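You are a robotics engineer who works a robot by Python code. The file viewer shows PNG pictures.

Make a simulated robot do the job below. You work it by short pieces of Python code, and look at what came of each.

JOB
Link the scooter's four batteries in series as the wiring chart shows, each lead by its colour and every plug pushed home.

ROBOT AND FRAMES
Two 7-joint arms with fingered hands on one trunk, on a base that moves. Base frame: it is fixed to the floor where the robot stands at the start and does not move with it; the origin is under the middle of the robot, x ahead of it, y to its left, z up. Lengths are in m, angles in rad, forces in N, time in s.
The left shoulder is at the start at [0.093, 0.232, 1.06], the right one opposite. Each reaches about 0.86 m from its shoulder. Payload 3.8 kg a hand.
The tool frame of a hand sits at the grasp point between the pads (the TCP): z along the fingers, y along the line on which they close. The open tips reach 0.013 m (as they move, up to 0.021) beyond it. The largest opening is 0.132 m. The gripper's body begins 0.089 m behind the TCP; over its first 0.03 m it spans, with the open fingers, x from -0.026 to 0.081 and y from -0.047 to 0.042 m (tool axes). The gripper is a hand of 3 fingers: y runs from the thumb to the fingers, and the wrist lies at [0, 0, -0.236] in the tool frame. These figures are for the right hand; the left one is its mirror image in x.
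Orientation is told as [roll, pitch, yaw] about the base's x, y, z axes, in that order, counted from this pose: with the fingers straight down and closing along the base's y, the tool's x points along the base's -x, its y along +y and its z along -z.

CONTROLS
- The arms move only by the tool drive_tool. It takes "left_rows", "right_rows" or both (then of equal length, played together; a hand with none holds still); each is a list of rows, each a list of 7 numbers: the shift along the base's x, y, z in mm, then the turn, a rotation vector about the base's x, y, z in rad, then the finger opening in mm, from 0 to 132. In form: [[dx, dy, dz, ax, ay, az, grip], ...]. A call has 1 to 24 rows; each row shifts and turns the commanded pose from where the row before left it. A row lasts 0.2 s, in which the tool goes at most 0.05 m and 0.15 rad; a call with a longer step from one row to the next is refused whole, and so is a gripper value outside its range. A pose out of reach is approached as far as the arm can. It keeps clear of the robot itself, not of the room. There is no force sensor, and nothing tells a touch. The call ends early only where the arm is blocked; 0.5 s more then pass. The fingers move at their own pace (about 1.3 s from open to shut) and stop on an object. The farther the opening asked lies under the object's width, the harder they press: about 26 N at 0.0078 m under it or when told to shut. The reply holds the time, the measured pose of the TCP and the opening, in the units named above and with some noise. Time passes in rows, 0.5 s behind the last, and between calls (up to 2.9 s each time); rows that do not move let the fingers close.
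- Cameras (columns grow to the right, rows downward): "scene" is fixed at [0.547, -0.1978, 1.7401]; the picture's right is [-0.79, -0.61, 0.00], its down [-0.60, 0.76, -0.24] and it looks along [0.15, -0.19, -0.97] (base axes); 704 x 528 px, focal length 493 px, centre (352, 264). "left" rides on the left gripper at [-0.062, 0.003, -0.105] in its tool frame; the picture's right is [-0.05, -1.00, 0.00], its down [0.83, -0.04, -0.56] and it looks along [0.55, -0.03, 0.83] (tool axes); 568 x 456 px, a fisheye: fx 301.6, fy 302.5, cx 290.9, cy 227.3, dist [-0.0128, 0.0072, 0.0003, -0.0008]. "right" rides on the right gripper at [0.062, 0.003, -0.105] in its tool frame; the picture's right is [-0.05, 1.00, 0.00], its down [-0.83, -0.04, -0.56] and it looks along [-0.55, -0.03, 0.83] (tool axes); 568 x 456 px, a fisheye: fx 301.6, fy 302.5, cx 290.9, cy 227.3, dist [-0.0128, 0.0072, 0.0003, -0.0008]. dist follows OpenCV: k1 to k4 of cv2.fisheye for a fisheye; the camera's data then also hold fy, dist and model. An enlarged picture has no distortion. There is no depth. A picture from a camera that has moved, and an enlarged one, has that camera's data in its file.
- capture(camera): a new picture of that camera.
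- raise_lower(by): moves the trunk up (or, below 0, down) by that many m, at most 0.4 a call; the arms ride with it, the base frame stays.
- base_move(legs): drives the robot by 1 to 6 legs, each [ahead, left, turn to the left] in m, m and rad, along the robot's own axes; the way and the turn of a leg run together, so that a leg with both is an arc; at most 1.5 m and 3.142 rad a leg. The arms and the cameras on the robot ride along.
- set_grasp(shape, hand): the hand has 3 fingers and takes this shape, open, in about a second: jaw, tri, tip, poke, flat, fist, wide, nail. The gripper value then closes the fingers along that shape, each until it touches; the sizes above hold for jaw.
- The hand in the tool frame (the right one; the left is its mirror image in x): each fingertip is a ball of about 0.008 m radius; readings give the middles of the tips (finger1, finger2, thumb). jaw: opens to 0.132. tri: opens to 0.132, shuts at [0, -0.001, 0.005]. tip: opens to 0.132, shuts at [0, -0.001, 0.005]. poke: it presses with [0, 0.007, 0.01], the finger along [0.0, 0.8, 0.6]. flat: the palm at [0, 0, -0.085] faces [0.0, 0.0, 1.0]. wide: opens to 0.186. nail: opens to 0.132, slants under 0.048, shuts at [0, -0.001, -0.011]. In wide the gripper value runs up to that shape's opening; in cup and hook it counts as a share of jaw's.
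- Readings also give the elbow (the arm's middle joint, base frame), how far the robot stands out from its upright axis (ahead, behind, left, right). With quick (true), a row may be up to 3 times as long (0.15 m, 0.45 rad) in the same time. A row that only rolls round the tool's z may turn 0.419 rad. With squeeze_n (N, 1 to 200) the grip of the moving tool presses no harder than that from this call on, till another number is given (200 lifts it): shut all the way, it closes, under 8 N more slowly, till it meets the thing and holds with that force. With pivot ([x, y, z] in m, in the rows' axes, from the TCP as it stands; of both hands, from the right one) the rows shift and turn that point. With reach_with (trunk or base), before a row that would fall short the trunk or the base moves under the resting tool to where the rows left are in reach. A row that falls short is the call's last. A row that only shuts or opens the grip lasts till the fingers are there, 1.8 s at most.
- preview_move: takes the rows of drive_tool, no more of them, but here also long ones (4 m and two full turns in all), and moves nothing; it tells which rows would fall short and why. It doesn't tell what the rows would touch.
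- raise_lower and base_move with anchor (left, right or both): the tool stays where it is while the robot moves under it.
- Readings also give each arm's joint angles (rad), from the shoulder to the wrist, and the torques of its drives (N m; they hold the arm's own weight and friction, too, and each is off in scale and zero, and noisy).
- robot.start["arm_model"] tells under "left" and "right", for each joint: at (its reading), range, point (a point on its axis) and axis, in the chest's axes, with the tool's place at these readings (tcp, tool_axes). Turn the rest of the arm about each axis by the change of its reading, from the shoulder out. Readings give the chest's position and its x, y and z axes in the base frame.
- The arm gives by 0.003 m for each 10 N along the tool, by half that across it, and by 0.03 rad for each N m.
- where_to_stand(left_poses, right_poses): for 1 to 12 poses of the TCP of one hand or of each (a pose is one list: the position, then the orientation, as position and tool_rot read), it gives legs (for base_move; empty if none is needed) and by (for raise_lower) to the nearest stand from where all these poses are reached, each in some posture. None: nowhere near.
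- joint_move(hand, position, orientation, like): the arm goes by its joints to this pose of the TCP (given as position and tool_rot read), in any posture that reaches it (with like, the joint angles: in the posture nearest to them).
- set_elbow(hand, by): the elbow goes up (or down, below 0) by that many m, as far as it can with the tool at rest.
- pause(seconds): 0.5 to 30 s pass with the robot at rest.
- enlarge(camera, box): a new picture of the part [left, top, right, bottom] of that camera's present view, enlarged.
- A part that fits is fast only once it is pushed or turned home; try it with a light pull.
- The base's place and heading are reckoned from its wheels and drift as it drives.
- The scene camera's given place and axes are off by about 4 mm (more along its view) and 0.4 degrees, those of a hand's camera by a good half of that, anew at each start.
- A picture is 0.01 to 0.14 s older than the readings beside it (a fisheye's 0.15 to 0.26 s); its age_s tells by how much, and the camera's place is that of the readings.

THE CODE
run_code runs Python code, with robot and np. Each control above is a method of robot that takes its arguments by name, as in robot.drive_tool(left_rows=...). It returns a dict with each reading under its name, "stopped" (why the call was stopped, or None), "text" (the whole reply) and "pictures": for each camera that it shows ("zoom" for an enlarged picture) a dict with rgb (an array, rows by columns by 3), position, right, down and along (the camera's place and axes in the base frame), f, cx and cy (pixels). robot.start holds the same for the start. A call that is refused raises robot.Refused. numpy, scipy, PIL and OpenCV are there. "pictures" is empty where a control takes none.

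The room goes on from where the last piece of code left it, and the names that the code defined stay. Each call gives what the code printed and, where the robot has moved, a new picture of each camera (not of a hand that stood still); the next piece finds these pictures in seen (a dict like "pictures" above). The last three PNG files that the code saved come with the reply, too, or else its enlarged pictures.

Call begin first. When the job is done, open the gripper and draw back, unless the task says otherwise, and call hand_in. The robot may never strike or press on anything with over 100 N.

Request:
begin()

```text
The code runs in /workdir/runs/start0.
clock: 0.0
left_position: [0.5043, -0.0544, 1.0347]
left_tool_rot: [0.002, 0.001, -0.001]
left_opening: 0.1318
left_shape: jaw
left_fingertips: [[-0.0119, 0.073, 0.0052], [0.0118, 0.0737, 0.0053], [-0.0005, -0.075, 0.005]]
left_joint angles: [2.417, 0.541, -1.197, 1.211, -1.285, 1.857, -0.3]
left_joint torques: [19.71, 5.76, 6.74, -1.37, 0.03, 0.0, 0.04]
left_elbow: [0.3926, 0.2058, 1.1784]
right_position: [0.348, -0.371, 1.0514]
right_tool_rot: [0.001, -0.001, -0.001]
right_opening: 0.1317
right_shape: jaw
right_fingertips: [[0.0117, 0.0733, 0.0052], [-0.0128, 0.0742, 0.0044], [0.0003, -0.0758, 0.0045]]
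right_joint angles: [0.412, 1.913, 0.771, 1.962, -0.991, 2.005, 2.353]
right_joint torques: [3.82, 14.18, 4.3, -2.42, 0.07, 0.07, 0.0]
right_elbow: [0.1432, -0.5373, 1.1489]
trunk travel left (down, up): [-0.348, 0.134]
robot x, y, heading: [-0.0037, 0.0019, 0.002]
stands out: [0.591, 0.28, 0.298, 0.61]
chest position: [0.0469, -0.0, 1.0454]
chest axes: [[0.8724, 0.0, -0.4888], [0.0, 1.0, 0.0], [0.4888, 0.0, 0.8724]]
at 0 s; pictures: scene, right, left
```

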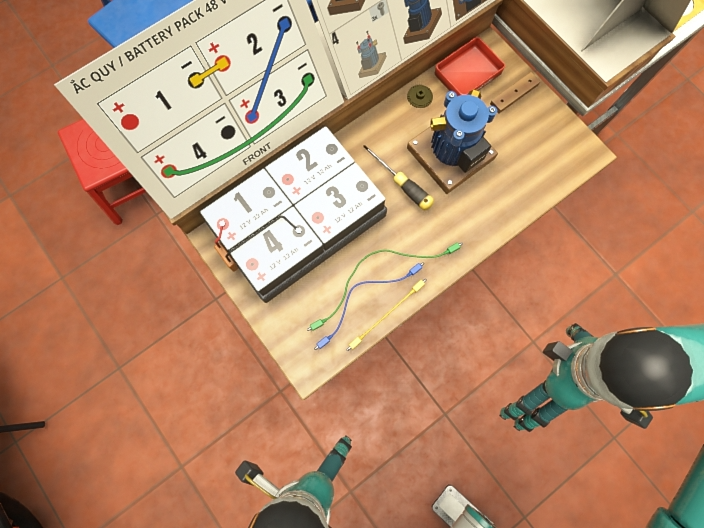

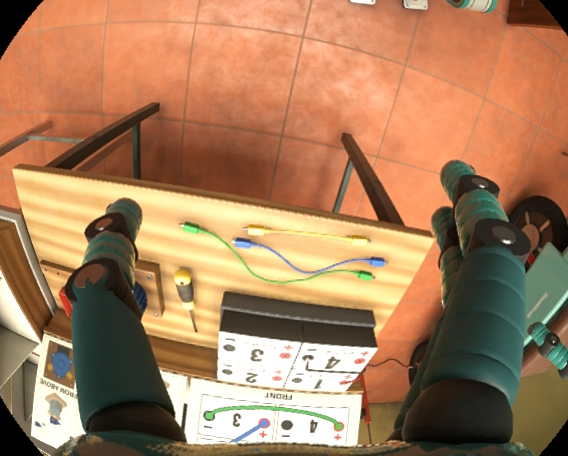

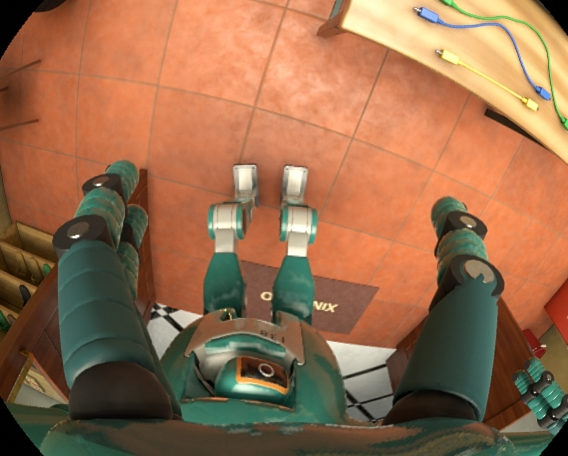

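```python
import json
print({k:(v if k not in('pictures','text') else None) for k,v in robot.start.items()})
for k,p in robot.start['pictures'].items():
    print(k,{a:b for a,b in p.items() if a!='rgb'})
a=robot.enlarge(camera='scene',box=[50,0,350,225])
b=robot.enlarge(camera='scene',box=[190,115,400,305])
c=robot.enlarge(camera='scene',box=[290,220,480,365])
```

```text
{'stopped': None, 'text': None, 'clock': 0.0, 'left_position': [0.5043, -0.0544, 1.0347], 'left_tool_rot': [0.002, 0.001, -0.001], 'left_opening': 0.1318, 'left_shape': 'jaw', 'left_fingertips': [[-0.0119, 0.073, 0.0052], [0.0118, 0.0737, 0.0053], [-0.0005, -0.075, 0.005]], 'left_joint angles': [2.417, 0.541, -1.197, 1.211, -1.285, 1.857, -0.3], 'left_joint torques': [19.71, 5.76, 6.74, -1.37, 0.03, 0.0, 0.04], 'left_elbow': [0.3926, 0.2058, 1.1784], 'right_position': [0.348, -0.371, 1.0514], 'right_tool_rot': [0.001, -0.001, -0.001], 'right_opening': 0.1317, 'right_shape': 'jaw', 'right_fingertips': [[0.0117, 0.0733, 0.0052], [-0.0128, 0.0742, 0.0044], [0.0003, -0.0758, 0.0045]], 'right_joint angles': [0.412, 1.913, 0.771, 1.962, -0.991, 2.005, 2.353], 'right_joint torques': [3.82, 14.18, 4.3, -2.42, 0.07, 0.07, 0.0], 'right_elbow': [0.1432, -0.5373, 1.1489], 'trunk travel left (down, up)': [-0.348, 0.134], 'robot x, y, heading': [-0.0037, 0.0019, 0.002], 'stands out': [0.591, 0.28, 0.298, 0.61], 'chest position': [0.0469, -0.0, 1.0454], 'chest axes': [[0.8724, 0.0, -0.4888], [0.0, 1.0, 0.0], [0.4888, 0.0, 0.8724]], 'pictures': None, 'arm_model': {'left': {'at': [2.41658, 0.54105, -1.19764, 1.21056, -1.28491, 1.85633, -0.30002], 'range': [[-1.15192, 2.96706], [-0.40143, 2.56563], [-2.56563, 2.56563], [0.03491, 2.51327], [-2.86234, 2.86234], [-2.00713, 2.00713], [-3.00197, 3.00197]], 'point': [[0.02,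 0.1739, 0.0], [0.0335, 0.2324, 0.0341], [0.0958, 0.2337, 0.1081], [0.2375, 0.2075, 0.2843], [0.267, 0.1309, 0.3408], [0.2892, -0.0546, 0.4186], [0.3161, -0.0546, 0.3706]], 'axis': [[0.0, -0.9553, -0.2955], [-0.7484, -0.196, 0.6336], [-0.644, -0.0133, -0.7649], [0.7547, -0.1749, -0.6324], [-0.1097, 0.9166, -0.3844], [0.8334, 0.2956, 0.467], [-0.4888, 0.0001, 0.8724]], 'slides': [False, False, False, False, False, False, False], 'tcp': [0.4048, -0.0546, 0.2124], 'tool_axes': [[-0.8724, -0.0001, -0.4888], [-0.0001, 1.0, -0.0001], [0.4888, -0.0001, -0.8724]]}, 'right': {'at': [0.41172, 1.91323, 0.77231, 1.96123, -0.99205, 2.00626, 2.35218], 'range': [[-1.15192, 2.96706], [-0.40143, 2.56563], [-2.56563, 2.56563], [0.03491, 2.51327], [-2.86234, 2.86234], [-2.00713, 2.00713], [-3.00197, 3.00197]], 'point': [[0.02, -0.1739, 0.0], [0.0282, -0.2424, 0.0016], [0.0265, -0.3336, 0.0338], [0.0339, -0.5375, 0.1347], [0.0715, -0.4991, 0.2187], [0.1435, -0.37, 0.3569], [0.1704, -0.37, 0.3089]], 'axis': [[0.0, -0.9553, 0.2955], [-0.9164, -0.1183, -0.3823], [-0.017, -0.943, 0.3324], [-0.9258, 0.1403, 0.3509], [0.3556, 0.638, 0.683], [-0.6136, 0.7106, -0.3443], [0.4893, -0.0001, -0.8721]], 'slides': [False, False, False, False, False, False, False], 'tcp': [0.2591, -0.3701, 0.1508], 'tool_axes': [[-0.8721, 0.001, -0.4893], [0.0009, 1.0, 0.0004], [0.4893, -0.0001, -0.8721]]}}}
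scene {'position': array([ 0.547 , -0.1978,  1.7401]), 'right': array([-0.7886, -0.6149,  0.    ]), 'down': array([-0.5963,  0.7647, -0.2442]), 'along': array([ 0.1502, -0.1926, -0.9697]), 'f': 492.9, 'cx': 352.0, 'cy': 264.0, 'age_s': 0.099}
right {'position': array([ 0.2861, -0.3671,  1.1571]), 'right': array([0.0549, 0.9985, 0.0013]), 'down': array([ 0.8302, -0.0464,  0.5555]), 'along': array([ 0.5547, -0.0294, -0.8316]), 'f': 301.6, 'cx': 290.9, 'cy': 227.3, 'fy': 302.5, 'dist': array([-0.0128,  0.0072,  0.0003, -0.0008]), 'model': 'fisheye', 'age_s': 0.223}
left {'position': array([ 0.5666, -0.0519,  1.139 ]), 'right': array([ 5.020e-02, -9.987e-01, -7.000e-04]), 'down': array([-0.8311, -0.0422,  0.5546]), 'along': array([-0.5539, -0.0273, -0.8321]), 'f': 301.6, 'cx': 290.9, 'cy': 227.3, 'fy': 302.5, 'dist': array([-0.0128,  0.0072,  0.0003, -0.0008]), 'model': 'fisheye', 'age_s': 0.235}
at 0 s; pictures: 002_zoom.png, 003_zoom.png, 004_zoom.png
```

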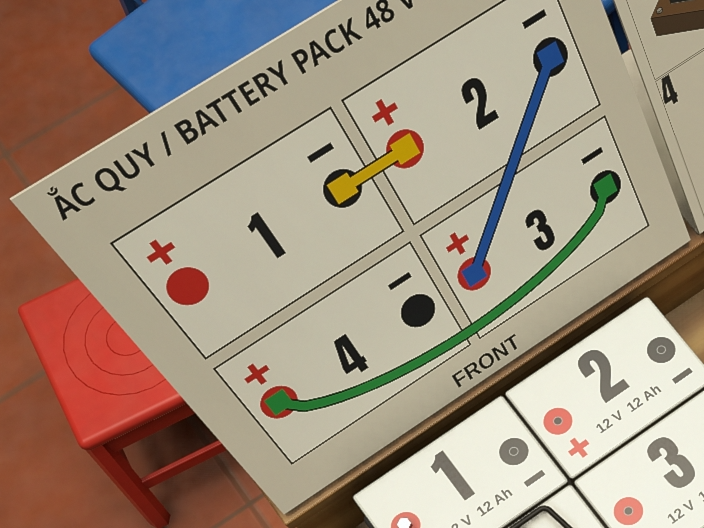

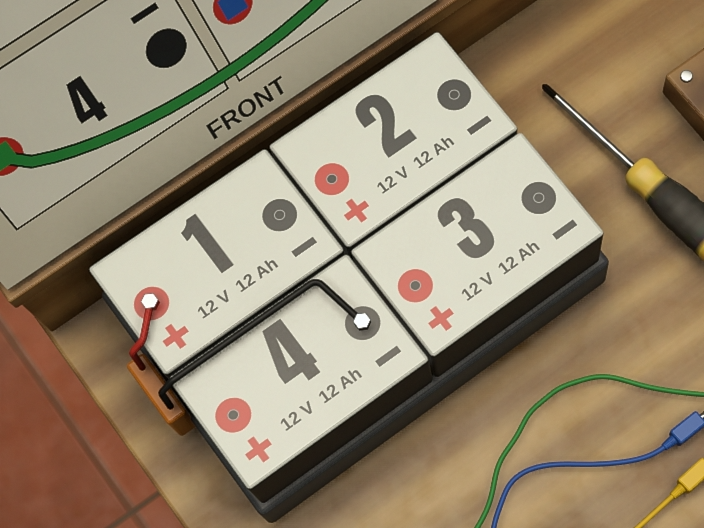

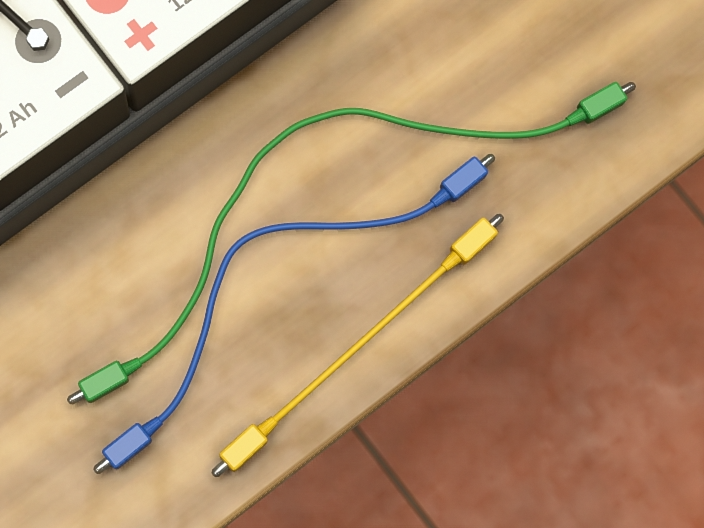

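```python
import cv2
from PIL import Image
from scipy.spatial.transform import Rotation as Rot
np.set_printoptions(precision=4,suppress=True,linewidth=150)
def ray(p,u,v):
    if p.get('model')=='fisheye':
        K=np.array([[p['f'],0,p['cx']],[0,p['fy'],p['cy']],[0,0,1.]])
        x,y=cv2.fisheye.undistortPoints(np.array([[[u,v]]],float),K,np.array(p['dist'],float))[0,0]
    else:
        x,y=(u-p['cx'])/p['f'],(v-p['cy'])/p.get('fy',p['f'])
    d=x*np.array(p['right'])+y*np.array(p['down'])+np.array(p['along'])
    return np.array(p['position']),d/np.linalg.norm(d)
def proj(p,X):
    d=np.array(X)-p['position']
    c=np.array([d@p['right'],d@p['down'],d@p['along']])
    if p.get('model')=='fisheye':
        r=np.hypot(c[0],c[1]);th=np.arctan2(r,c[2]);k=p['dist']
        td=th*(1+k[0]*th**2+k[1]*th**4+k[2]*th**6+k[3]*th**8)
        return np.array([p['cx']+p['f']*td*c[0]/r,p['cy']+p['fy']*td*c[1]/r])
    return np.array([p['cx']+p['f']*c[0]/c[2],p['cy']+p.get('fy',p['f'])*c[1]/c[2]])
def onz(p,u,v,z):
    o,d=ray(p,u,v);return o+d*(z-o[2])/d[2]
def tri(rs):
    A=np.zeros((3,3));b=np.zeros(3)
    for o,d in rs:
        M=np.eye(3)-np.outer(d,d);A+=M;b+=M@o
    X=np.linalg.solve(A,b)
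    return X,[round(float(np.linalg.norm(np.cross(X-o,d))),4) for o,d in rs]
S0=robot.start['pictures']
Zb=b['pictures']['zoom'];Zc=c['pictures']['zoom']
print({k:v for k,v in Zb.items() if k!='rgb'})
d=robot.enlarge(camera='right',box=[170,200,400,385])
e=robot.enlarge(camera='scene',box=[295,300,375,360])
f=robot.enlarge(camera='scene',box=[255,160,345,235])
print({k:v for k,v in d['pictures']['zoom'].items() if k!='rgb'})
```

```text
{'position': array([ 0.547 , -0.1978,  1.7401]), 'right': array([-0.7886, -0.6149,  0.    ]), 'down': array([-0.5963,  0.7647, -0.2442]), 'along': array([ 0.1502, -0.1926, -0.9697]), 'f': 1369.7, 'cx': 510.4, 'cy': 414.1, 'age_s': 0.099}
{'position': array([ 0.2861, -0.3671,  1.1571]), 'right': array([0.0549, 0.9985, 0.0013]), 'down': array([ 0.8302, -0.0464,  0.5555]), 'along': array([ 0.5547, -0.0294, -0.8316]), 'f': 634.4, 'cx': 300.2, 'cy': 119.0, 'age_s': 0.223}
at 0 s; pictures: 005_zoom.png, 006_zoom.png, 007_zoom.png
```

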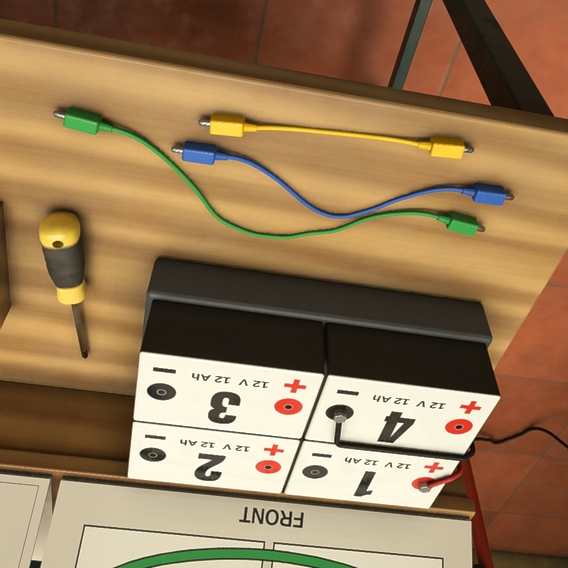

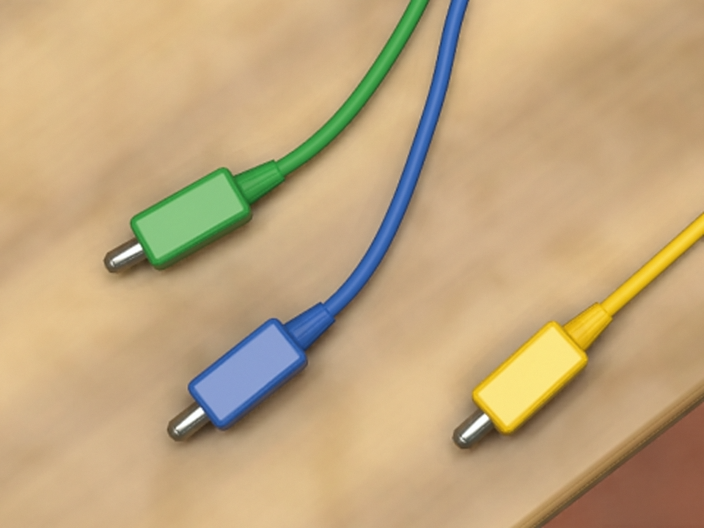

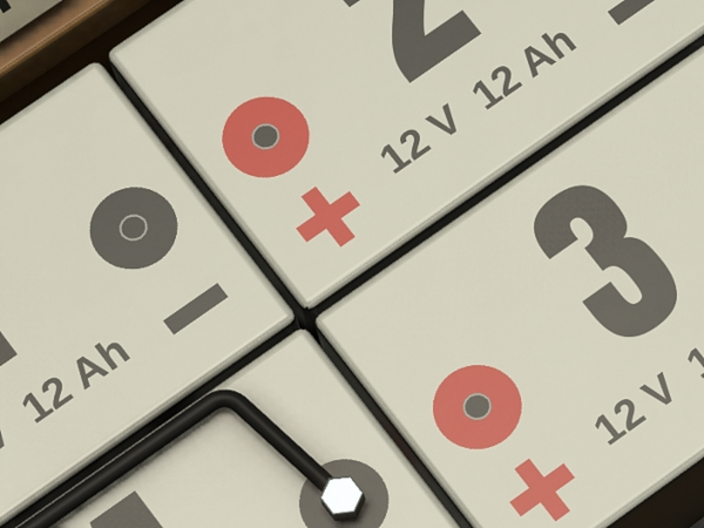

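```python
Zd=d['pictures']['zoom']
soc={'1-':((279,215),(315,471)),'2+':((332,179),(268,467)),'2-':((454,94),(152,455)),'3+':((415,285),(289,406)),'3-':((538,198),(161,392)),'4+':((233,414),(459,427))}
SOC={}
for k,(p,q) in soc.items():
    X,r=tri([ray(Zb,*p),ray(Zd,*q)]);SOC[k]=X;print(k,X,r)
pl={'gR':((603,101),(82,121)),'gL':((103,382),(462,224)),'bR':((464,178),(199,153)),'bL':((127,446),(490,195)),'yR':((475,239),(227,125)),'yL':((243,448),(447,148))}
PL={}
for k,(p,q) in pl.items():
    X,r=tri([ray(Zc,*p),ray(Zd,*q)]);PL[k]=X;print(k,X,r)
tips={'gR':((635,86),(53,114)),'gL':((68,401),(485,230)),'bR':((494,157),(172,150)),'bL':((94,471),(515,197)),'yR':((503,216),(199,122)),'yL':((213,474),(474,150))}
for k,(p,q) in tips.items():
    X,r=tri([ray(Zc,*p),ray(Zd,*q)]);print(k,X,r,np.linalg.norm(X-PL[k]))
```

```text
1- [ 0.9032 -0.3884  0.84  ] [0.002, 0.002]
2+ [ 0.891  -0.4322  0.8412] [0.0018, 0.0018]
2- [ 0.8644 -0.5375  0.8407] [0.0012, 0.0012]
3+ [ 0.7952 -0.4065  0.8399] [0.0022, 0.0022]
3- [ 0.7678 -0.5116  0.84  ] [0.0009, 0.0009]
4+ [ 0.8333 -0.2583  0.8417] [0.0027, 0.0027]
gR [ 0.5542 -0.554   0.7439] [0.0012, 0.0012]
gL [ 0.678 -0.249  0.748] [0.0026, 0.0026]
bR [ 0.5902 -0.4671  0.7446] [0.0016, 0.0016]
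bL [ 0.6451 -0.2293  0.7496] [0.0032, 0.0032]
yR [ 0.5642 -0.4416  0.7447] [0.0022, 0.0022]
yL [ 0.5948 -0.268   0.7478] [0.0026, 0.0026]
gR [ 0.5447 -0.5727  0.7465] [0.0003, 0.0003] 0.021120509668348896
gL [ 0.6864 -0.2286  0.7482] [0.003, 0.003] 0.022031113243317708
bR [ 0.5839 -0.4873  0.7472] [0.0012, 0.0012] 0.021299473111629785
bL [ 0.6508 -0.2074  0.7473] [0.0036, 0.0036] 0.022734973009352753
yR [ 0.5596 -0.4626  0.7452] [0.0016, 0.0016] 0.021448333785837263
yL [ 0.5988 -0.2465  0.7472] [0.0031, 0.0031] 0.021944774912339763
at 0 s; pictures: none, as the robot has not moved
```

```python
sc=S0['scene']
for n,uv,z in [('FL',(303,398),.74),('FR',(616,156),.74),('BL',(186,232),.74),('pumpbase',(446,193),.755),('pumpbaseL',(406,147),.755),('pumptop',(468,108),.9)]:
    print(n,onz(sc,*uv,z))
for n,uv in [('b1BL',(90,270)),('b2BR',(437,33)),('b3FR',(603,237)),('b4FL',(251,487))]:
    print(n,onz(Zb,*uv,.84))
r=robot.set_grasp(shape='tip',hand='right');print(r['text'])
r=robot.set_grasp(shape='nail',hand='left')
r=robot.drive_tool(left_rows=[[0,0,0,0,0,0,14]],right_rows=[[0,0,0,0,0,0,14]]);print(r['text'])
```

```text
FL [ 0.6112 -0.124   0.74  ]
FR [ 0.3925 -0.9504  0.74  ]
BL [ 1.0235 -0.2347  0.74  ]
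pumpbase [ 0.6373 -0.6405  0.755 ]
pumpbaseL [ 0.7689 -0.6748  0.755 ]
pumptop [ 0.6913 -0.7432  0.9   ]
b1BL [ 0.9808 -0.2782  0.84  ]
b2BR [ 0.9047 -0.5695  0.84  ]
b3FR [ 0.7139 -0.5173  0.84  ]
b4FL [ 0.7923 -0.2303  0.84  ]
clock: 0.9
left_position: [0.5044, -0.0544, 1.0347]
left_tool_rot: [0.002, 0.001, -0.001]
left_opening: 0.1318
left_shape: jaw
left_fingertips: [[-0.0119, 0.073, 0.0052], [0.0118, 0.0737, 0.0053], [-0.0005, -0.075, 0.005]]
left_joint angles: [2.417, 0.541, -1.197, 1.211, -1.285, 1.857, -0.3]
left_joint torques: [19.32, 5.91, 6.94, -1.17, 0.03, 0.06, -0.03]
left_elbow: [0.3926, 0.2058, 1.1784]
right_position: [0.348, -0.371, 1.0515]
right_tool_rot: [0.001, -0.001, -0.001]
right_opening: 0.1317
right_shape: tip
right_fingertips: [[0.0117, 0.0733, 0.0052], [-0.0128, 0.0742, 0.0044], [0.0003, -0.0758, 0.0045]]
right_joint angles: [0.412, 1.913, 0.771, 1.962, -0.991, 2.005, 2.353]
right_joint torques: [3.85, 14.03, 4.43, -2.34, 0.09, 0.08, -0.07]
right_elbow: [0.1433, -0.54, 1.1463]
trunk travel left (down, up): [-0.348, 0.134]
robot x, y, heading: [-0.0037, 0.0019, 0.002]
stands out: [0.591, 0.28, 0.298, 0.61]
chest position: [0.0469, -0.0, 1.0454]
chest axes: [[0.8724, 0.0, -0.4888], [0.0, 1.0, 0.0], [0.4888, 0.0, 0.8724]]
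clock: 4.8
left_position: [0.5044, -0.0544, 1.0347]
left_tool_rot: [0.002, 0.001, -0.001]
left_opening: 0.0137
left_shape: nail
left_fingertips: [[-0.0117, 0.0147, -0.0118], [0.0121, 0.0143, -0.0113], [-0.0007, -0.0158, -0.0127]]
left_joint angles: [2.417, 0.541, -1.197, 1.211, -1.285, 1.857, -0.3]
left_joint torques: [19.6, 5.62, 6.81, -0.86, -0.01, 0.04, -0.01]
left_elbow: [0.3926, 0.2058, 1.1784]
right_position: [0.348, -0.371, 1.0514]
right_tool_rot: [0.001, -0.001, -0.001]
right_opening: 0.0145
right_shape: tip
right_fingertips: [[0.0118, 0.0143, 0.0051], [-0.0113, 0.0143, 0.0044], [0.0001, -0.0161, 0.0033]]
right_joint angles: [0.412, 1.913, 0.771, 1.962, -0.991, 2.005, 2.353]
right_joint torques: [3.95, 14.3, 4.22, -2.51, -0.02, 0.09, -0.01]
right_elbow: [0.1428, -0.5369, 1.145]
left joints allow a turn about the tool's z of: [2.618, -3.665]
right joints allow a turn about the tool's z of: [0.524, -5.236]
trunk travel left (down, up): [-0.348, 0.134]
robot x, y, heading: [-0.0037, 0.0019, 0.002]
stands out: [0.591, 0.28, 0.298, 0.61]
chest position: [0.0469, -0.0, 1.0454]
chest axes: [[0.8724, 0.0, -0.4888], [0.0, 1.0, 0.0], [0.4888, 0.0, 0.8724]]
at 5 s; pictures: scene, right, left
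```

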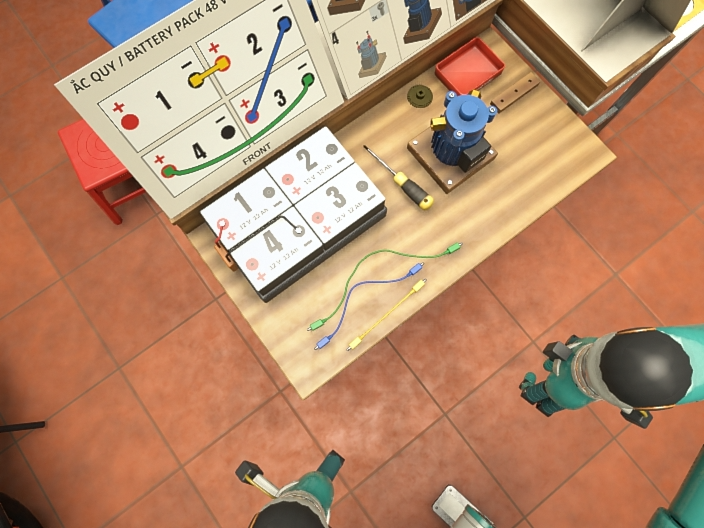

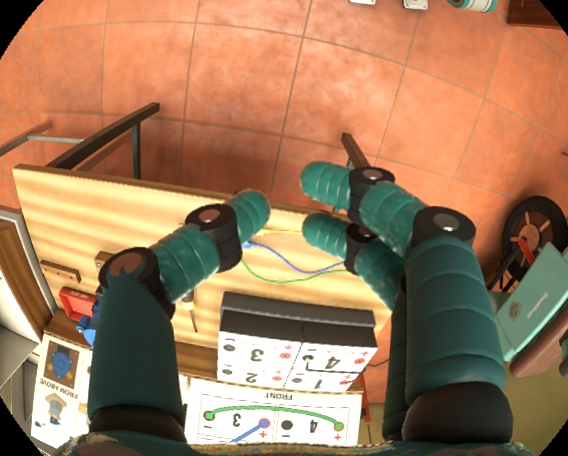

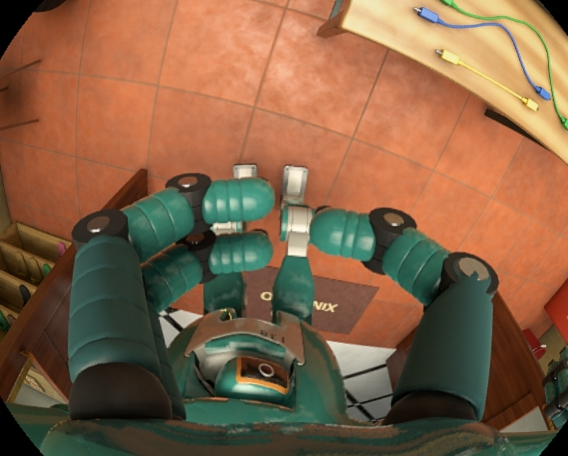

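```python
r=robot.base_move(legs=[[0.19,-0.228,-0.2585]]);print(r['text'])
```

```text
clock: 7.5
left_position: [0.6357, -0.4325, 1.0344]
left_tool_rot: [-0.002, 0.0, -0.265]
left_opening: 0.0137
left_shape: nail
left_fingertips: [[-0.0123, 0.0154, -0.0109], [0.0124, 0.015, -0.0105], [0.0006, -0.0164, -0.0121]]
left_joint angles: [2.417, 0.541, -1.197, 1.211, -1.285, 1.857, -0.3]
left_joint torques: [18.78, 6.11, 7.23, -1.24, -0.05, -0.01, 0.07]
left_elbow: [0.5972, -0.1479, 1.1778]
right_position: [0.4026, -0.6945, 1.0516]
right_tool_rot: [-0.001, -0.002, -0.265]
right_opening: 0.0144
right_shape: tip
right_fingertips: [[0.0118, 0.0143, 0.0051], [-0.0113, 0.0143, 0.0044], [0.0001, -0.0161, 0.0033]]
right_joint angles: [0.412, 1.913, 0.771, 1.962, -0.991, 2.005, 2.353]
right_joint torques: [3.52, 15.02, 4.2, -2.13, 0.0, 0.08, 0.05]
right_elbow: [0.1625, -0.8033, 1.1476]
trunk travel left (down, up): [-0.348, 0.134]
robot x, y, heading: [0.1657, -0.2466, -0.266]
stands out: [0.591, 0.28, 0.298, 0.609]
chest position: [0.2101, -0.2603, 1.047]
chest axes: [[0.8421, -0.2289, -0.4883], [0.262, 0.9651, -0.0005], [0.4714, -0.1275, 0.8727]]
at 8 s; pictures: scene, right, left
```

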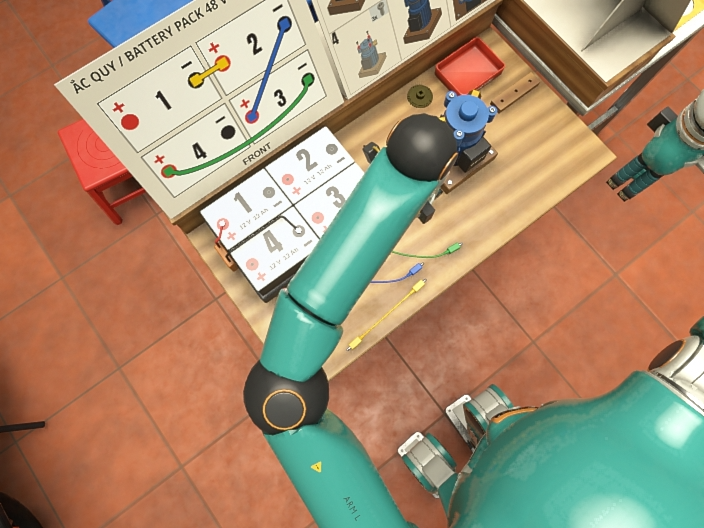

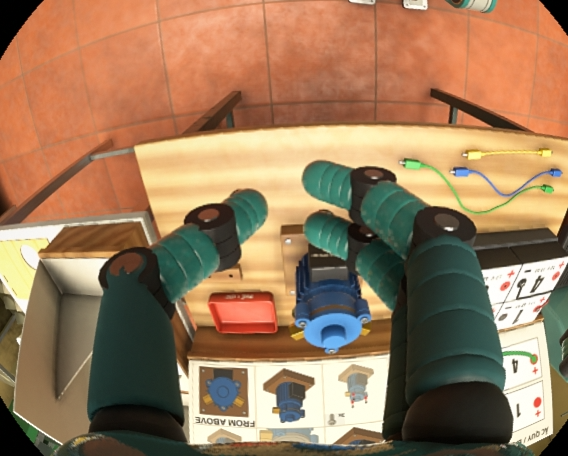

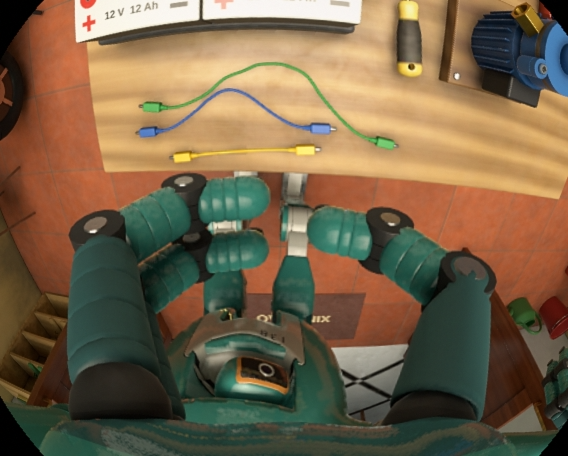

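```python
from scipy.optimize import least_squares
R0=np.diag([-1.,1,-1]); UP=np.array([0,0,1.])
def rpy2R(a): return Rot.from_euler('xyz',a).as_matrix()@R0
def R2rpy(R): return Rot.from_matrix(R@R0).as_euler('xyz')
ST=r
def upd(x):
    global ST
    ST=x;return x
def pose(h): return np.array(ST[h+'_position']),rpy2R(ST[h+'_tool_rot'])
AM=robot.start['arm_model']
def fk(h,q,st=None,pts=False):
    st=st or ST
    m=AM[h];R=np.eye(3);t=np.zeros(3);P=[]
    for i in range(7):
        a=np.array(m['axis'][i]);a=a/np.linalg.norm(a);p=np.array(m['point'][i])
        P.append(R@p+t)
        Ri=Rot.from_rotvec(a*(q[i]-m['at'][i])).as_matrix()
        t=t+R@(p-Ri@p);R=R@Ri
    Cx=np.array(st['chest axes']).T;c0=np.array(st['chest position'])
    pos=Cx@(R@np.array(m['tcp'])+t)+c0;Rt=Cx@R@np.array(m['tool_axes']).T
    if pts: return pos,Rt,[Cx@p+c0 for p in P]
    return pos,Rt
for h in('left','right'):
    p,R=fk(h,ST[h+'_joint angles']);print(h,p,pose(h)[0],R2rpy(R))
def ik(h,p,R,q0,w=0.01):
    rg=np.array(AM[h]['range']);q0=np.clip(q0,rg[:,0]+.02,rg[:,1]-.02)
    def res(q):
        pp,RR=fk(h,q)
        return np.r_[(pp-p)*5,Rot.from_matrix(RR@R.T).as_rotvec(),w*(q-q0)]
    s=least_squares(res,q0,bounds=(rg[:,0]+.01,rg[:,1]-.01))
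    return s.x,np.linalg.norm(s.fun[:6])
ang=-0.2565
U=np.array([np.cos(ang),np.sin(ang),0]);V=np.array([-np.sin(ang),np.cos(ang),0]);C=np.array([0.848,-0.399,0])
def B(u,v,z): return C+u*U+v*V+z*UP
def toB(X): return np.array([(X-C)@U,(X-C)@V,X[2]])
for k in SOC: print(k,toB(SOC[k]))
for k in PL: print(k,toB(PL[k]))
SG={'right':1,'left':-1}
def Rfrom(h,z,camdir):
    z=np.array(z,float);z/=np.linalg.norm(z);x=np.array(camdir,float)*SG[h];x=x-z*(x@z);x/=np.linalg.norm(x)
    return np.c_[x,np.cross(z,x),z]
def Rpick(h,pin,th):
    return Rfrom(h,-UP*np.cos(th)+pin*np.sin(th),-pin)
def Rins(h,yaw,th):
    hd=U*np.cos(yaw)+V*np.sin(yaw)
    return Rfrom(h,hd*np.cos(th)-UP*np.sin(th),UP)
for h,s in(('right',1),('left',-1)):
    q=np.array([0.5,0.6,0,1.5,0,0,0.]) 
    for nm,p,R in[('ins',B(.05,-.02*s,.86),Rins(h,s*.6,.26)),('insF',B(-.05,-.13*s,.86),Rins(h,s*.3,.26)),('pick',B(-.265,-.09*s,.75),Rpick(h,-V*s,.26))]:
        q,e=ik(h,p,R,q);print(h,nm,q,round(e,4),toB(fk(h,q,pts=True)[2][3]))
print(toB(pose('left')[0]),toB(pose('right')[0]),toB(np.array(ST['chest position'])))
z1=robot.enlarge(camera='left',box=[280,110,345,165])
z2=robot.enlarge(camera='left',box=[190,160,390,290])
```

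```text
left [ 0.6366 -0.4327  1.035 ] [ 0.6357 -0.4325  1.0344] [-0.0004 -0.0009 -0.2657]
right [ 0.4024 -0.6957  1.0519] [ 0.4026 -0.6945  1.0516] [ 0.0005 -0.0003 -0.2662]
1- [0.0507 0.0243 0.84  ]
2+ [ 0.05   -0.0212  0.8412]
2- [ 0.051  -0.1298  0.8407]
3+ [-0.0492 -0.0206  0.8399]
3- [-0.049  -0.1293  0.84  ]
4+ [-0.0499  0.1323  0.8417]
gR [-0.2449 -0.2245  0.7439]
gL [-0.2025  0.102   0.748 ]
bR [-0.2321 -0.1313  0.7446]
bL [-0.2393  0.1127  0.7496]
yR [-0.2637 -0.1132  0.7447]
yL [-0.2782  0.0624  0.7478]
right ins [ 1.2106 -0.0632  0.1986  1.4472  0.4336 -0.8959  1.0358] 0.0002 [-0.4095 -0.1883  0.8006]
right insF [ 0.8768 -0.2369  0.2294  2.0349  0.1232 -1.0618  1.1504] 0.0001 [-0.5109 -0.1642  0.7493]
right pick [ 0.7667 -0.3914 -0.2429  1.9792 -0.8045 -1.9971  0.0213] 0.3717 [-0.5579 -0.1142  0.7581]
left ins [ 1.151   0.0835  0.1939  1.5193  0.5697 -0.9394  1.0487] 0.0002 [-0.4057  0.1788  0.7897]
left insF [ 0.8408 -0.0522  0.2816  2.0752  0.2829 -1.1044  1.2046] 0.0001 [-0.5015  0.1668  0.7361]
left pick [ 1.553   0.7659 -1.0257  1.9786  1.2443 -1.9971  1.4689] 0.0004 [-0.3208  0.3202  0.9373]
[-0.1969 -0.0863  1.0344] [-0.3559 -0.3988  1.0516] [-0.6522 -0.0277  1.047 ]
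at 8 s; pictures: 014_zoom.png, 015_zoom.png
```

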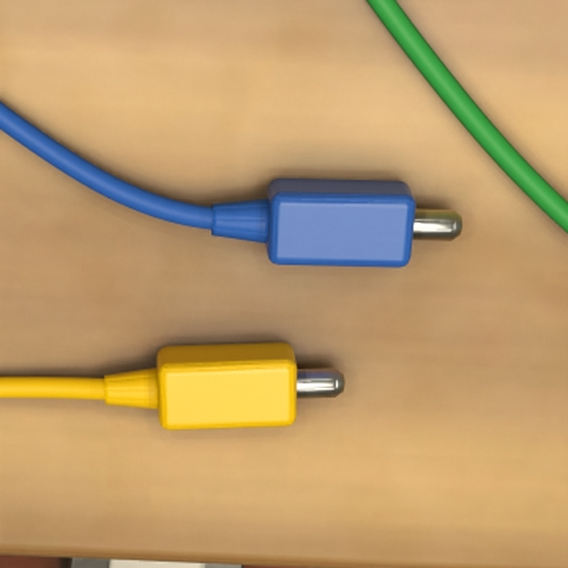

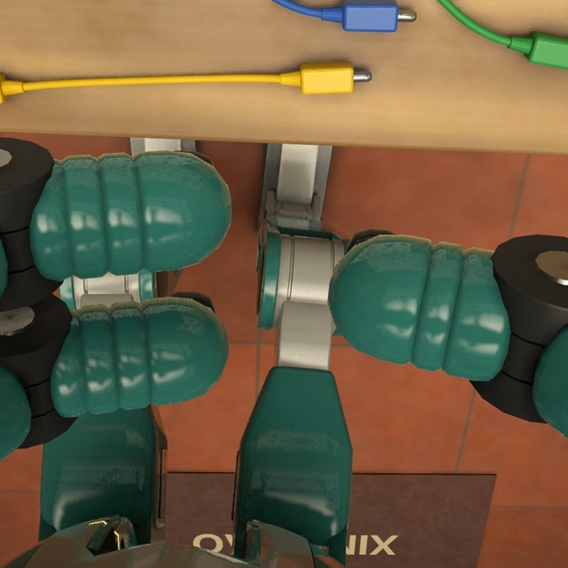

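```python
Z=z1['pictures']['zoom']
for zt in(0.752,):
    a_=[onz(Z,*p,zt) for p in[(270,193),(415,197),(410,268),(268,264)]]
    print([np.linalg.norm(a_[i]-a_[(i+1)%4]) for i in range(4)],Z['f'],toB(np.mean(a_,0)))
    print('pin',np.linalg.norm(onz(Z,413,224,.746)-onz(Z,463,225,.746)),np.linalg.norm(onz(Z,440,210,.746)-onz(Z,440,240,.746)))
r=upd(robot.raise_lower(by=0.10));print(r['text'])
```

```text
[np.float64(0.025938833745653773), np.float64(0.012567010488145071), np.float64(0.025871268779712776), np.float64(0.012540656919181705)] 2118.9 [-0.2366 -0.1275  0.752 ]
pin 0.00915127385069878 0.005389700188528811
clock: 9.3
left_position: [0.6387, -0.434, 1.1323]
left_tool_rot: [0.002, 0.004, -0.266]
left_opening: 0.0137
left_shape: nail
left_fingertips: [[-0.0123, 0.0154, -0.0109], [0.0124, 0.015, -0.0105], [0.0006, -0.0164, -0.0121]]
left_joint angles: [2.166, 0.422, -1.175, 1.018, -1.347, 1.852, -0.449]
left_joint torques: [19.6, 7.18, 6.38, -0.81, 0.06, 0.12, 0.02]
left_elbow: [0.5572, -0.1587, 1.28]
right_position: [0.4033, -0.6971, 1.1501]
right_tool_rot: [0.002, -0.001, -0.267]
right_opening: 0.0144
right_shape: tip
right_fingertips: [[0.0118, 0.0143, 0.0051], [-0.0113, 0.0143, 0.0044], [0.0001, -0.0161, 0.0033]]
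right_joint angles: [0.375, 2.229, 0.232, 1.888, -0.855, 1.634, 2.073]
right_joint torques: [4.39, 12.24, 4.58, -3.82, -0.08, 0.22, 0.04]
right_elbow: [0.1085, -0.7457, 1.3474]
trunk travel left (down, up): [-0.448, 0.034]
robot x, y, heading: [0.166, -0.247, -0.266]
stands out: [0.593, 0.28, 0.302, 0.573]
chest position: [0.1757, -0.2512, 1.1524]
chest axes: [[0.9289, -0.2522, -0.2711], [0.2621, 0.965, 0.0003], [0.2616, -0.0713, 0.9625]]
at 9 s; pictures: scene, right, left
```

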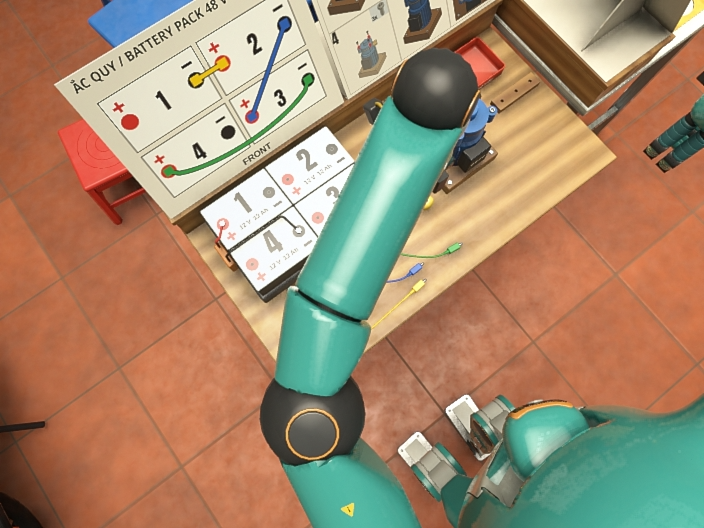

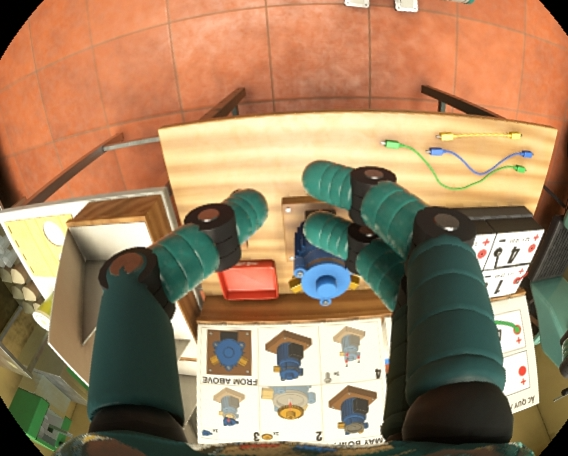

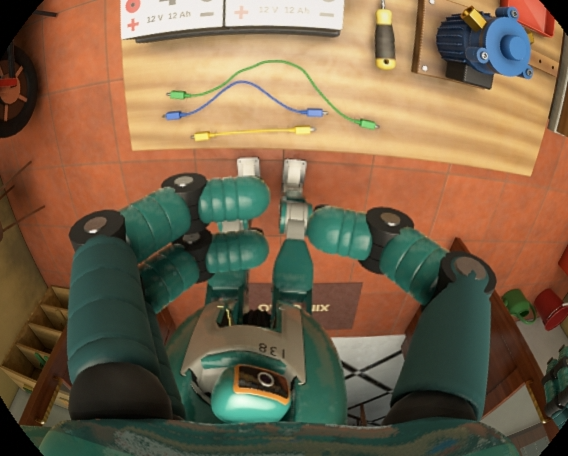

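```python
rng=np.random.default_rng(0)
def sols(h,p,R,n=30):
    rg=np.array(AM[h]['range']);out=[]
    for i in range(n):
        q0=rng.uniform(rg[:,0],rg[:,1]);q0[:4]=[rng.uniform(0,1.8),rng.uniform(0,1.4),rng.uniform(-1,1),1.4]
        q,e=ik(h,p,R,q0,w=0.003)
        if e<2e-3:
            mg=np.min(np.minimum(q-rg[:,0],rg[:,1]-q));out.append((mg,q,toB(fk(h,q,pts=True)[2][3])))
    out.sort(key=lambda a:-a[0]);return out
for h,s in(('right',1),('left',-1)):
    for nm,p,R in[('ins',B(.05,-.02*s,.86),Rins(h,s*.6,.26)),('pick',B(-.265,-.09*s,.75),Rpick(h,-V*s,.26))]:
        o=sols(h,p,R)
        for sg in(1,-1):
            for mg,q,el in [a for a in o if a[1][5]*sg>0][:3]: print(h,nm,round(mg,2),q.round(2),el.round(2))
```

```text
right ins 0.56 [ 1.07  0.27 -0.51  0.99 -2.3   0.27 -1.83] [-0.4  -0.29  0.94]
right ins 0.5 [ 1.01  0.1  -0.15  0.98 -2.29  0.42 -2.21] [-0.42 -0.25  0.92]
right ins 0.43 [ 1.37  0.52 -1.34  1.    2.44  0.2   0.52] [-0.35 -0.32  1.03]
right ins 0.81 [ 1.18  0.41 -0.87  0.99  0.4  -0.15  2.12] [-0.38 -0.31  0.98]
right ins 0.8 [ 1.16  0.4  -0.82  0.99  0.52 -0.16  1.95] [-0.38 -0.31  0.97]
right ins 0.76 [ 1.19  0.42 -0.91  0.99  0.32 -0.14  2.24] [-0.38 -0.32  0.98]
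right pick 0.73 [ 1.76  0.47 -1.82  1.56 -1.64  1.28 -1.67] [-0.32 -0.28  1.14]
right pick 0.67 [ 1.71  0.49 -1.75  1.56 -1.69  1.34 -1.68] [-0.32 -0.29  1.12]
right pick 0.63 [ 1.67  0.49 -1.7   1.56 -1.73  1.38 -1.68] [-0.33 -0.29  1.11]
right pick 0.36 [ 1.43  0.48 -1.37  1.56  1.17 -1.64  1.38] [-0.35 -0.31  1.04]
right pick 0.13 [ 1.2   0.4  -1.07  1.55  0.9  -1.87  1.24] [-0.38 -0.31  0.98]
right pick 0.09 [ 1.16  0.37 -1.01  1.55  0.84 -1.92  1.2 ] [-0.39 -0.3   0.97]
left ins 0.75 [ 0.98  0.35 -0.38  1.08 -2.11  0.35 -2.06] [-0.42  0.26  0.93]
left ins 0.71 [ 1.58  0.66 -1.86  1.09  2.12  0.41  1.28] [-0.34  0.29  1.1 ]
left ins 0.64 [ 0.95  0.24 -0.18  1.08 -2.15  0.46 -2.23] [-0.42  0.23  0.92]
left ins 0.97 [ 1.13  0.57 -0.9   1.09  0.59 -0.11  2.  ] [-0.39  0.3   0.98]
left ins 0.85 [ 1.03  0.45 -0.59  1.08  1.02 -0.25  1.29] [-0.4   0.28  0.95]
left ins 0.84 [ 1.02  0.44 -0.56  1.08  1.02 -0.26  1.27] [-0.41  0.28  0.95]
left pick 0.29 [ 1.28  0.63 -1.24  1.69 -2.07  1.72 -1.83] [-0.37  0.31  1.02]
left pick 0.09 [ 1.08  0.53 -0.96  1.69 -2.3   1.92 -1.97] [-0.4   0.3   0.96]
left pick 0.01 [ 1.01  0.47 -0.85  1.68 -2.41  2.   -2.06] [-0.41  0.29  0.94]
left pick 0.44 [ 1.43  0.67 -1.44  1.69  1.21 -1.57  1.38] [-0.35  0.3   1.06]
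left pick 0.43 [ 1.43  0.67 -1.43  1.69  1.2  -1.57  1.38] [-0.35  0.3   1.06]
left pick 0.33 [ 1.32  0.65 -1.29  1.69  1.11 -1.68  1.34] [-0.36  0.31  1.03]
at 9 s; pictures: none, as the robot has not moved
```

```python
GR={'left':14,'right':14}
def mkrows(dp,rv,g,n=None,step=0.03,astep=0.12):
    n=n or max(1,int(np.ceil(max(np.linalg.norm(dp)/step,np.linalg.norm(rv)/astep))))
    return [list(map(float,np.r_[dp*1000/n,rv/n,g])) for i in range(n)]
def drive(h,rows,**kw):
    for i in range(0,len(rows),24):
        r=upd(robot.drive_tool(**{h+'_rows':rows[i:i+24]},**kw))
        if r['stopped']: print('STOPPED',r['stopped']);break
    return r
def delta(h,p,R):
    p0,Rc=pose(h)
    return (np.zeros(3) if p is None else p-p0),(np.zeros(3) if R is None else Rot.from_matrix(R@Rc.T).as_rotvec())
def rep(h):
    p,R=pose(h);print(h,'B',toB(p),'z',np.array([R[:,2]@U,R[:,2]@V,R[2,2]]).round(3),'open',ST[h+'_opening'],'q',np.round(ST[h+'_joint angles'],2),'el',toB(np.array(ST[h+'_elbow'])).round(2))
def goto(h,p=None,R=None,g=None,step=0.03,astep=0.12,quiet=False,**kw):
    if g is not None: GR[h]=g
    dp,rv=delta(h,p,R)
    r=drive(h,mkrows(dp,rv,GR[h],step=step,astep=astep),**kw)
    dp,rv=delta(h,p,R)
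    if not quiet: rep(h);print('  err mm',(dp*1000).round(1),'rad',rv.round(3))
    return r
def prev(h,p,R):
    dp,rv=delta(h,p,R);print(robot.preview_move(**{h+'_rows':mkrows(dp,rv,GR[h],step=.05,astep=.15)})['text'])
goto('left',B(-.27,.22,1.05),Rpick('left',V,0.))
p,R=pose('right')
drive('right',mkrows(B(-.3,-.25,1.05)-p,np.array([0,0,2.4]),14,astep=.14))
rep('right')
prev('right',B(-.264,-.11,.9),Rpick('right',-V,0.))
```

```text
left B [-0.2714  0.2198  1.0522] z [-0.001 -0.008 -1.   ] open 0.0137 q [ 1.74  1.4  -1.08  1.98 -1.27  1.72 -2.12] el [-0.45  0.46  1.23]
  err mm [ 1.4 -0.2 -2.2] rad [ 0.007 -0.003 -0.004]
right B [-0.2994 -0.2482  1.049 ] z [ 0.001  0.001 -1.   ] open 0.0144 q [-0.5   2.51  0.96  1.92 -0.94  1.28  0.04] el [-0.51 -0.45  1.36]
right hand would fall short: row 6, 7, 8, 9, 10, 11, 12, 13, 14, 15, 16 (row 6: joint 1, 2 at its end (1 is at the shoulder); short by 0.013 m and 0.14 rad; another posture of the arm reaches the last pose; with reach_with the robot looks for a place from which the rows are in reach)
right fingertips at the last pose, as now bent (base frame): [[0.579, -0.43, 0.895], [0.573, -0.453, 0.895], [0.547, -0.434, 0.896]]
at 17 s; pictures: scene, right, left
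```

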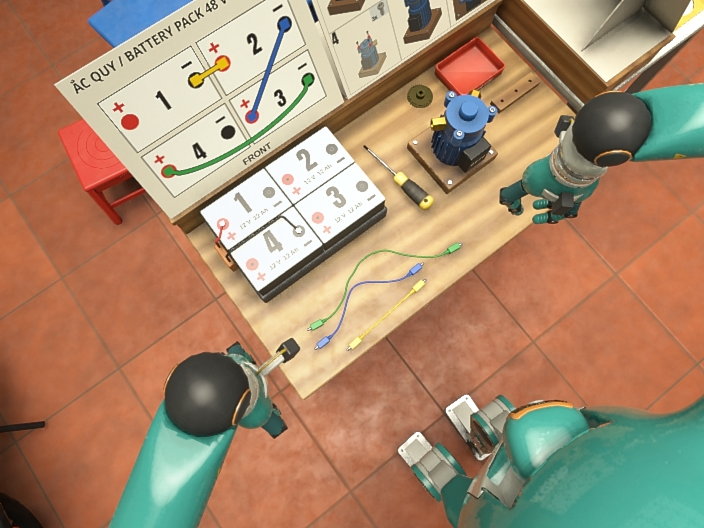

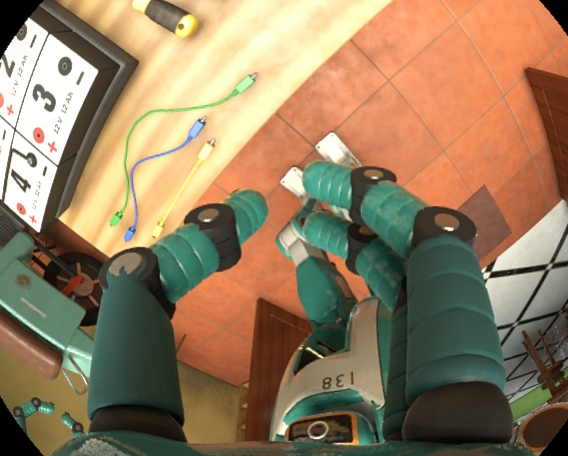

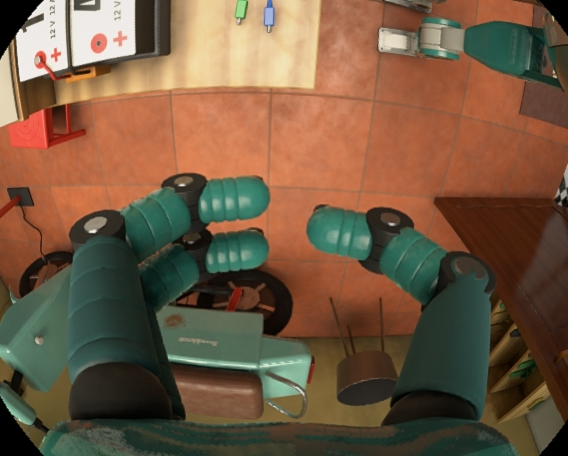

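```python
p=B(-.27,-.18,1.0);R=Rpick('right',-V,0.)
q,e=ik('right',p,R,np.array([1.5,0.8,-1.3,1.6,-1.6,1.5,-1.7]));print(q,e)
r=upd(robot.joint_move(hand='right',position=list(p),orientation=list(R2rpy(R)),like=list(q)));print(r['stopped']);rep('right')
prev('right',B(-.264,-.11,.75),Rpick('right',-V,0.21))
```

```text
[ 1.7022  1.0851 -1.1     1.9665 -1.4179  1.6792 -1.8767] 5.421305164338383e-05
None
right B [-0.2698 -0.1806  0.9999] z [ 0.001 -0.003 -1.   ] open 0.0144 q [ 1.67  1.07 -1.06  1.97 -1.44  1.71 -1.87] el [-0.38 -0.45  1.19]
every row is in reach
right fingertips at the last pose, as now bent (base frame): [[0.581, -0.431, 0.743], [0.575, -0.454, 0.748], [0.549, -0.435, 0.746]]
at 21 s; pictures: scene, right
```

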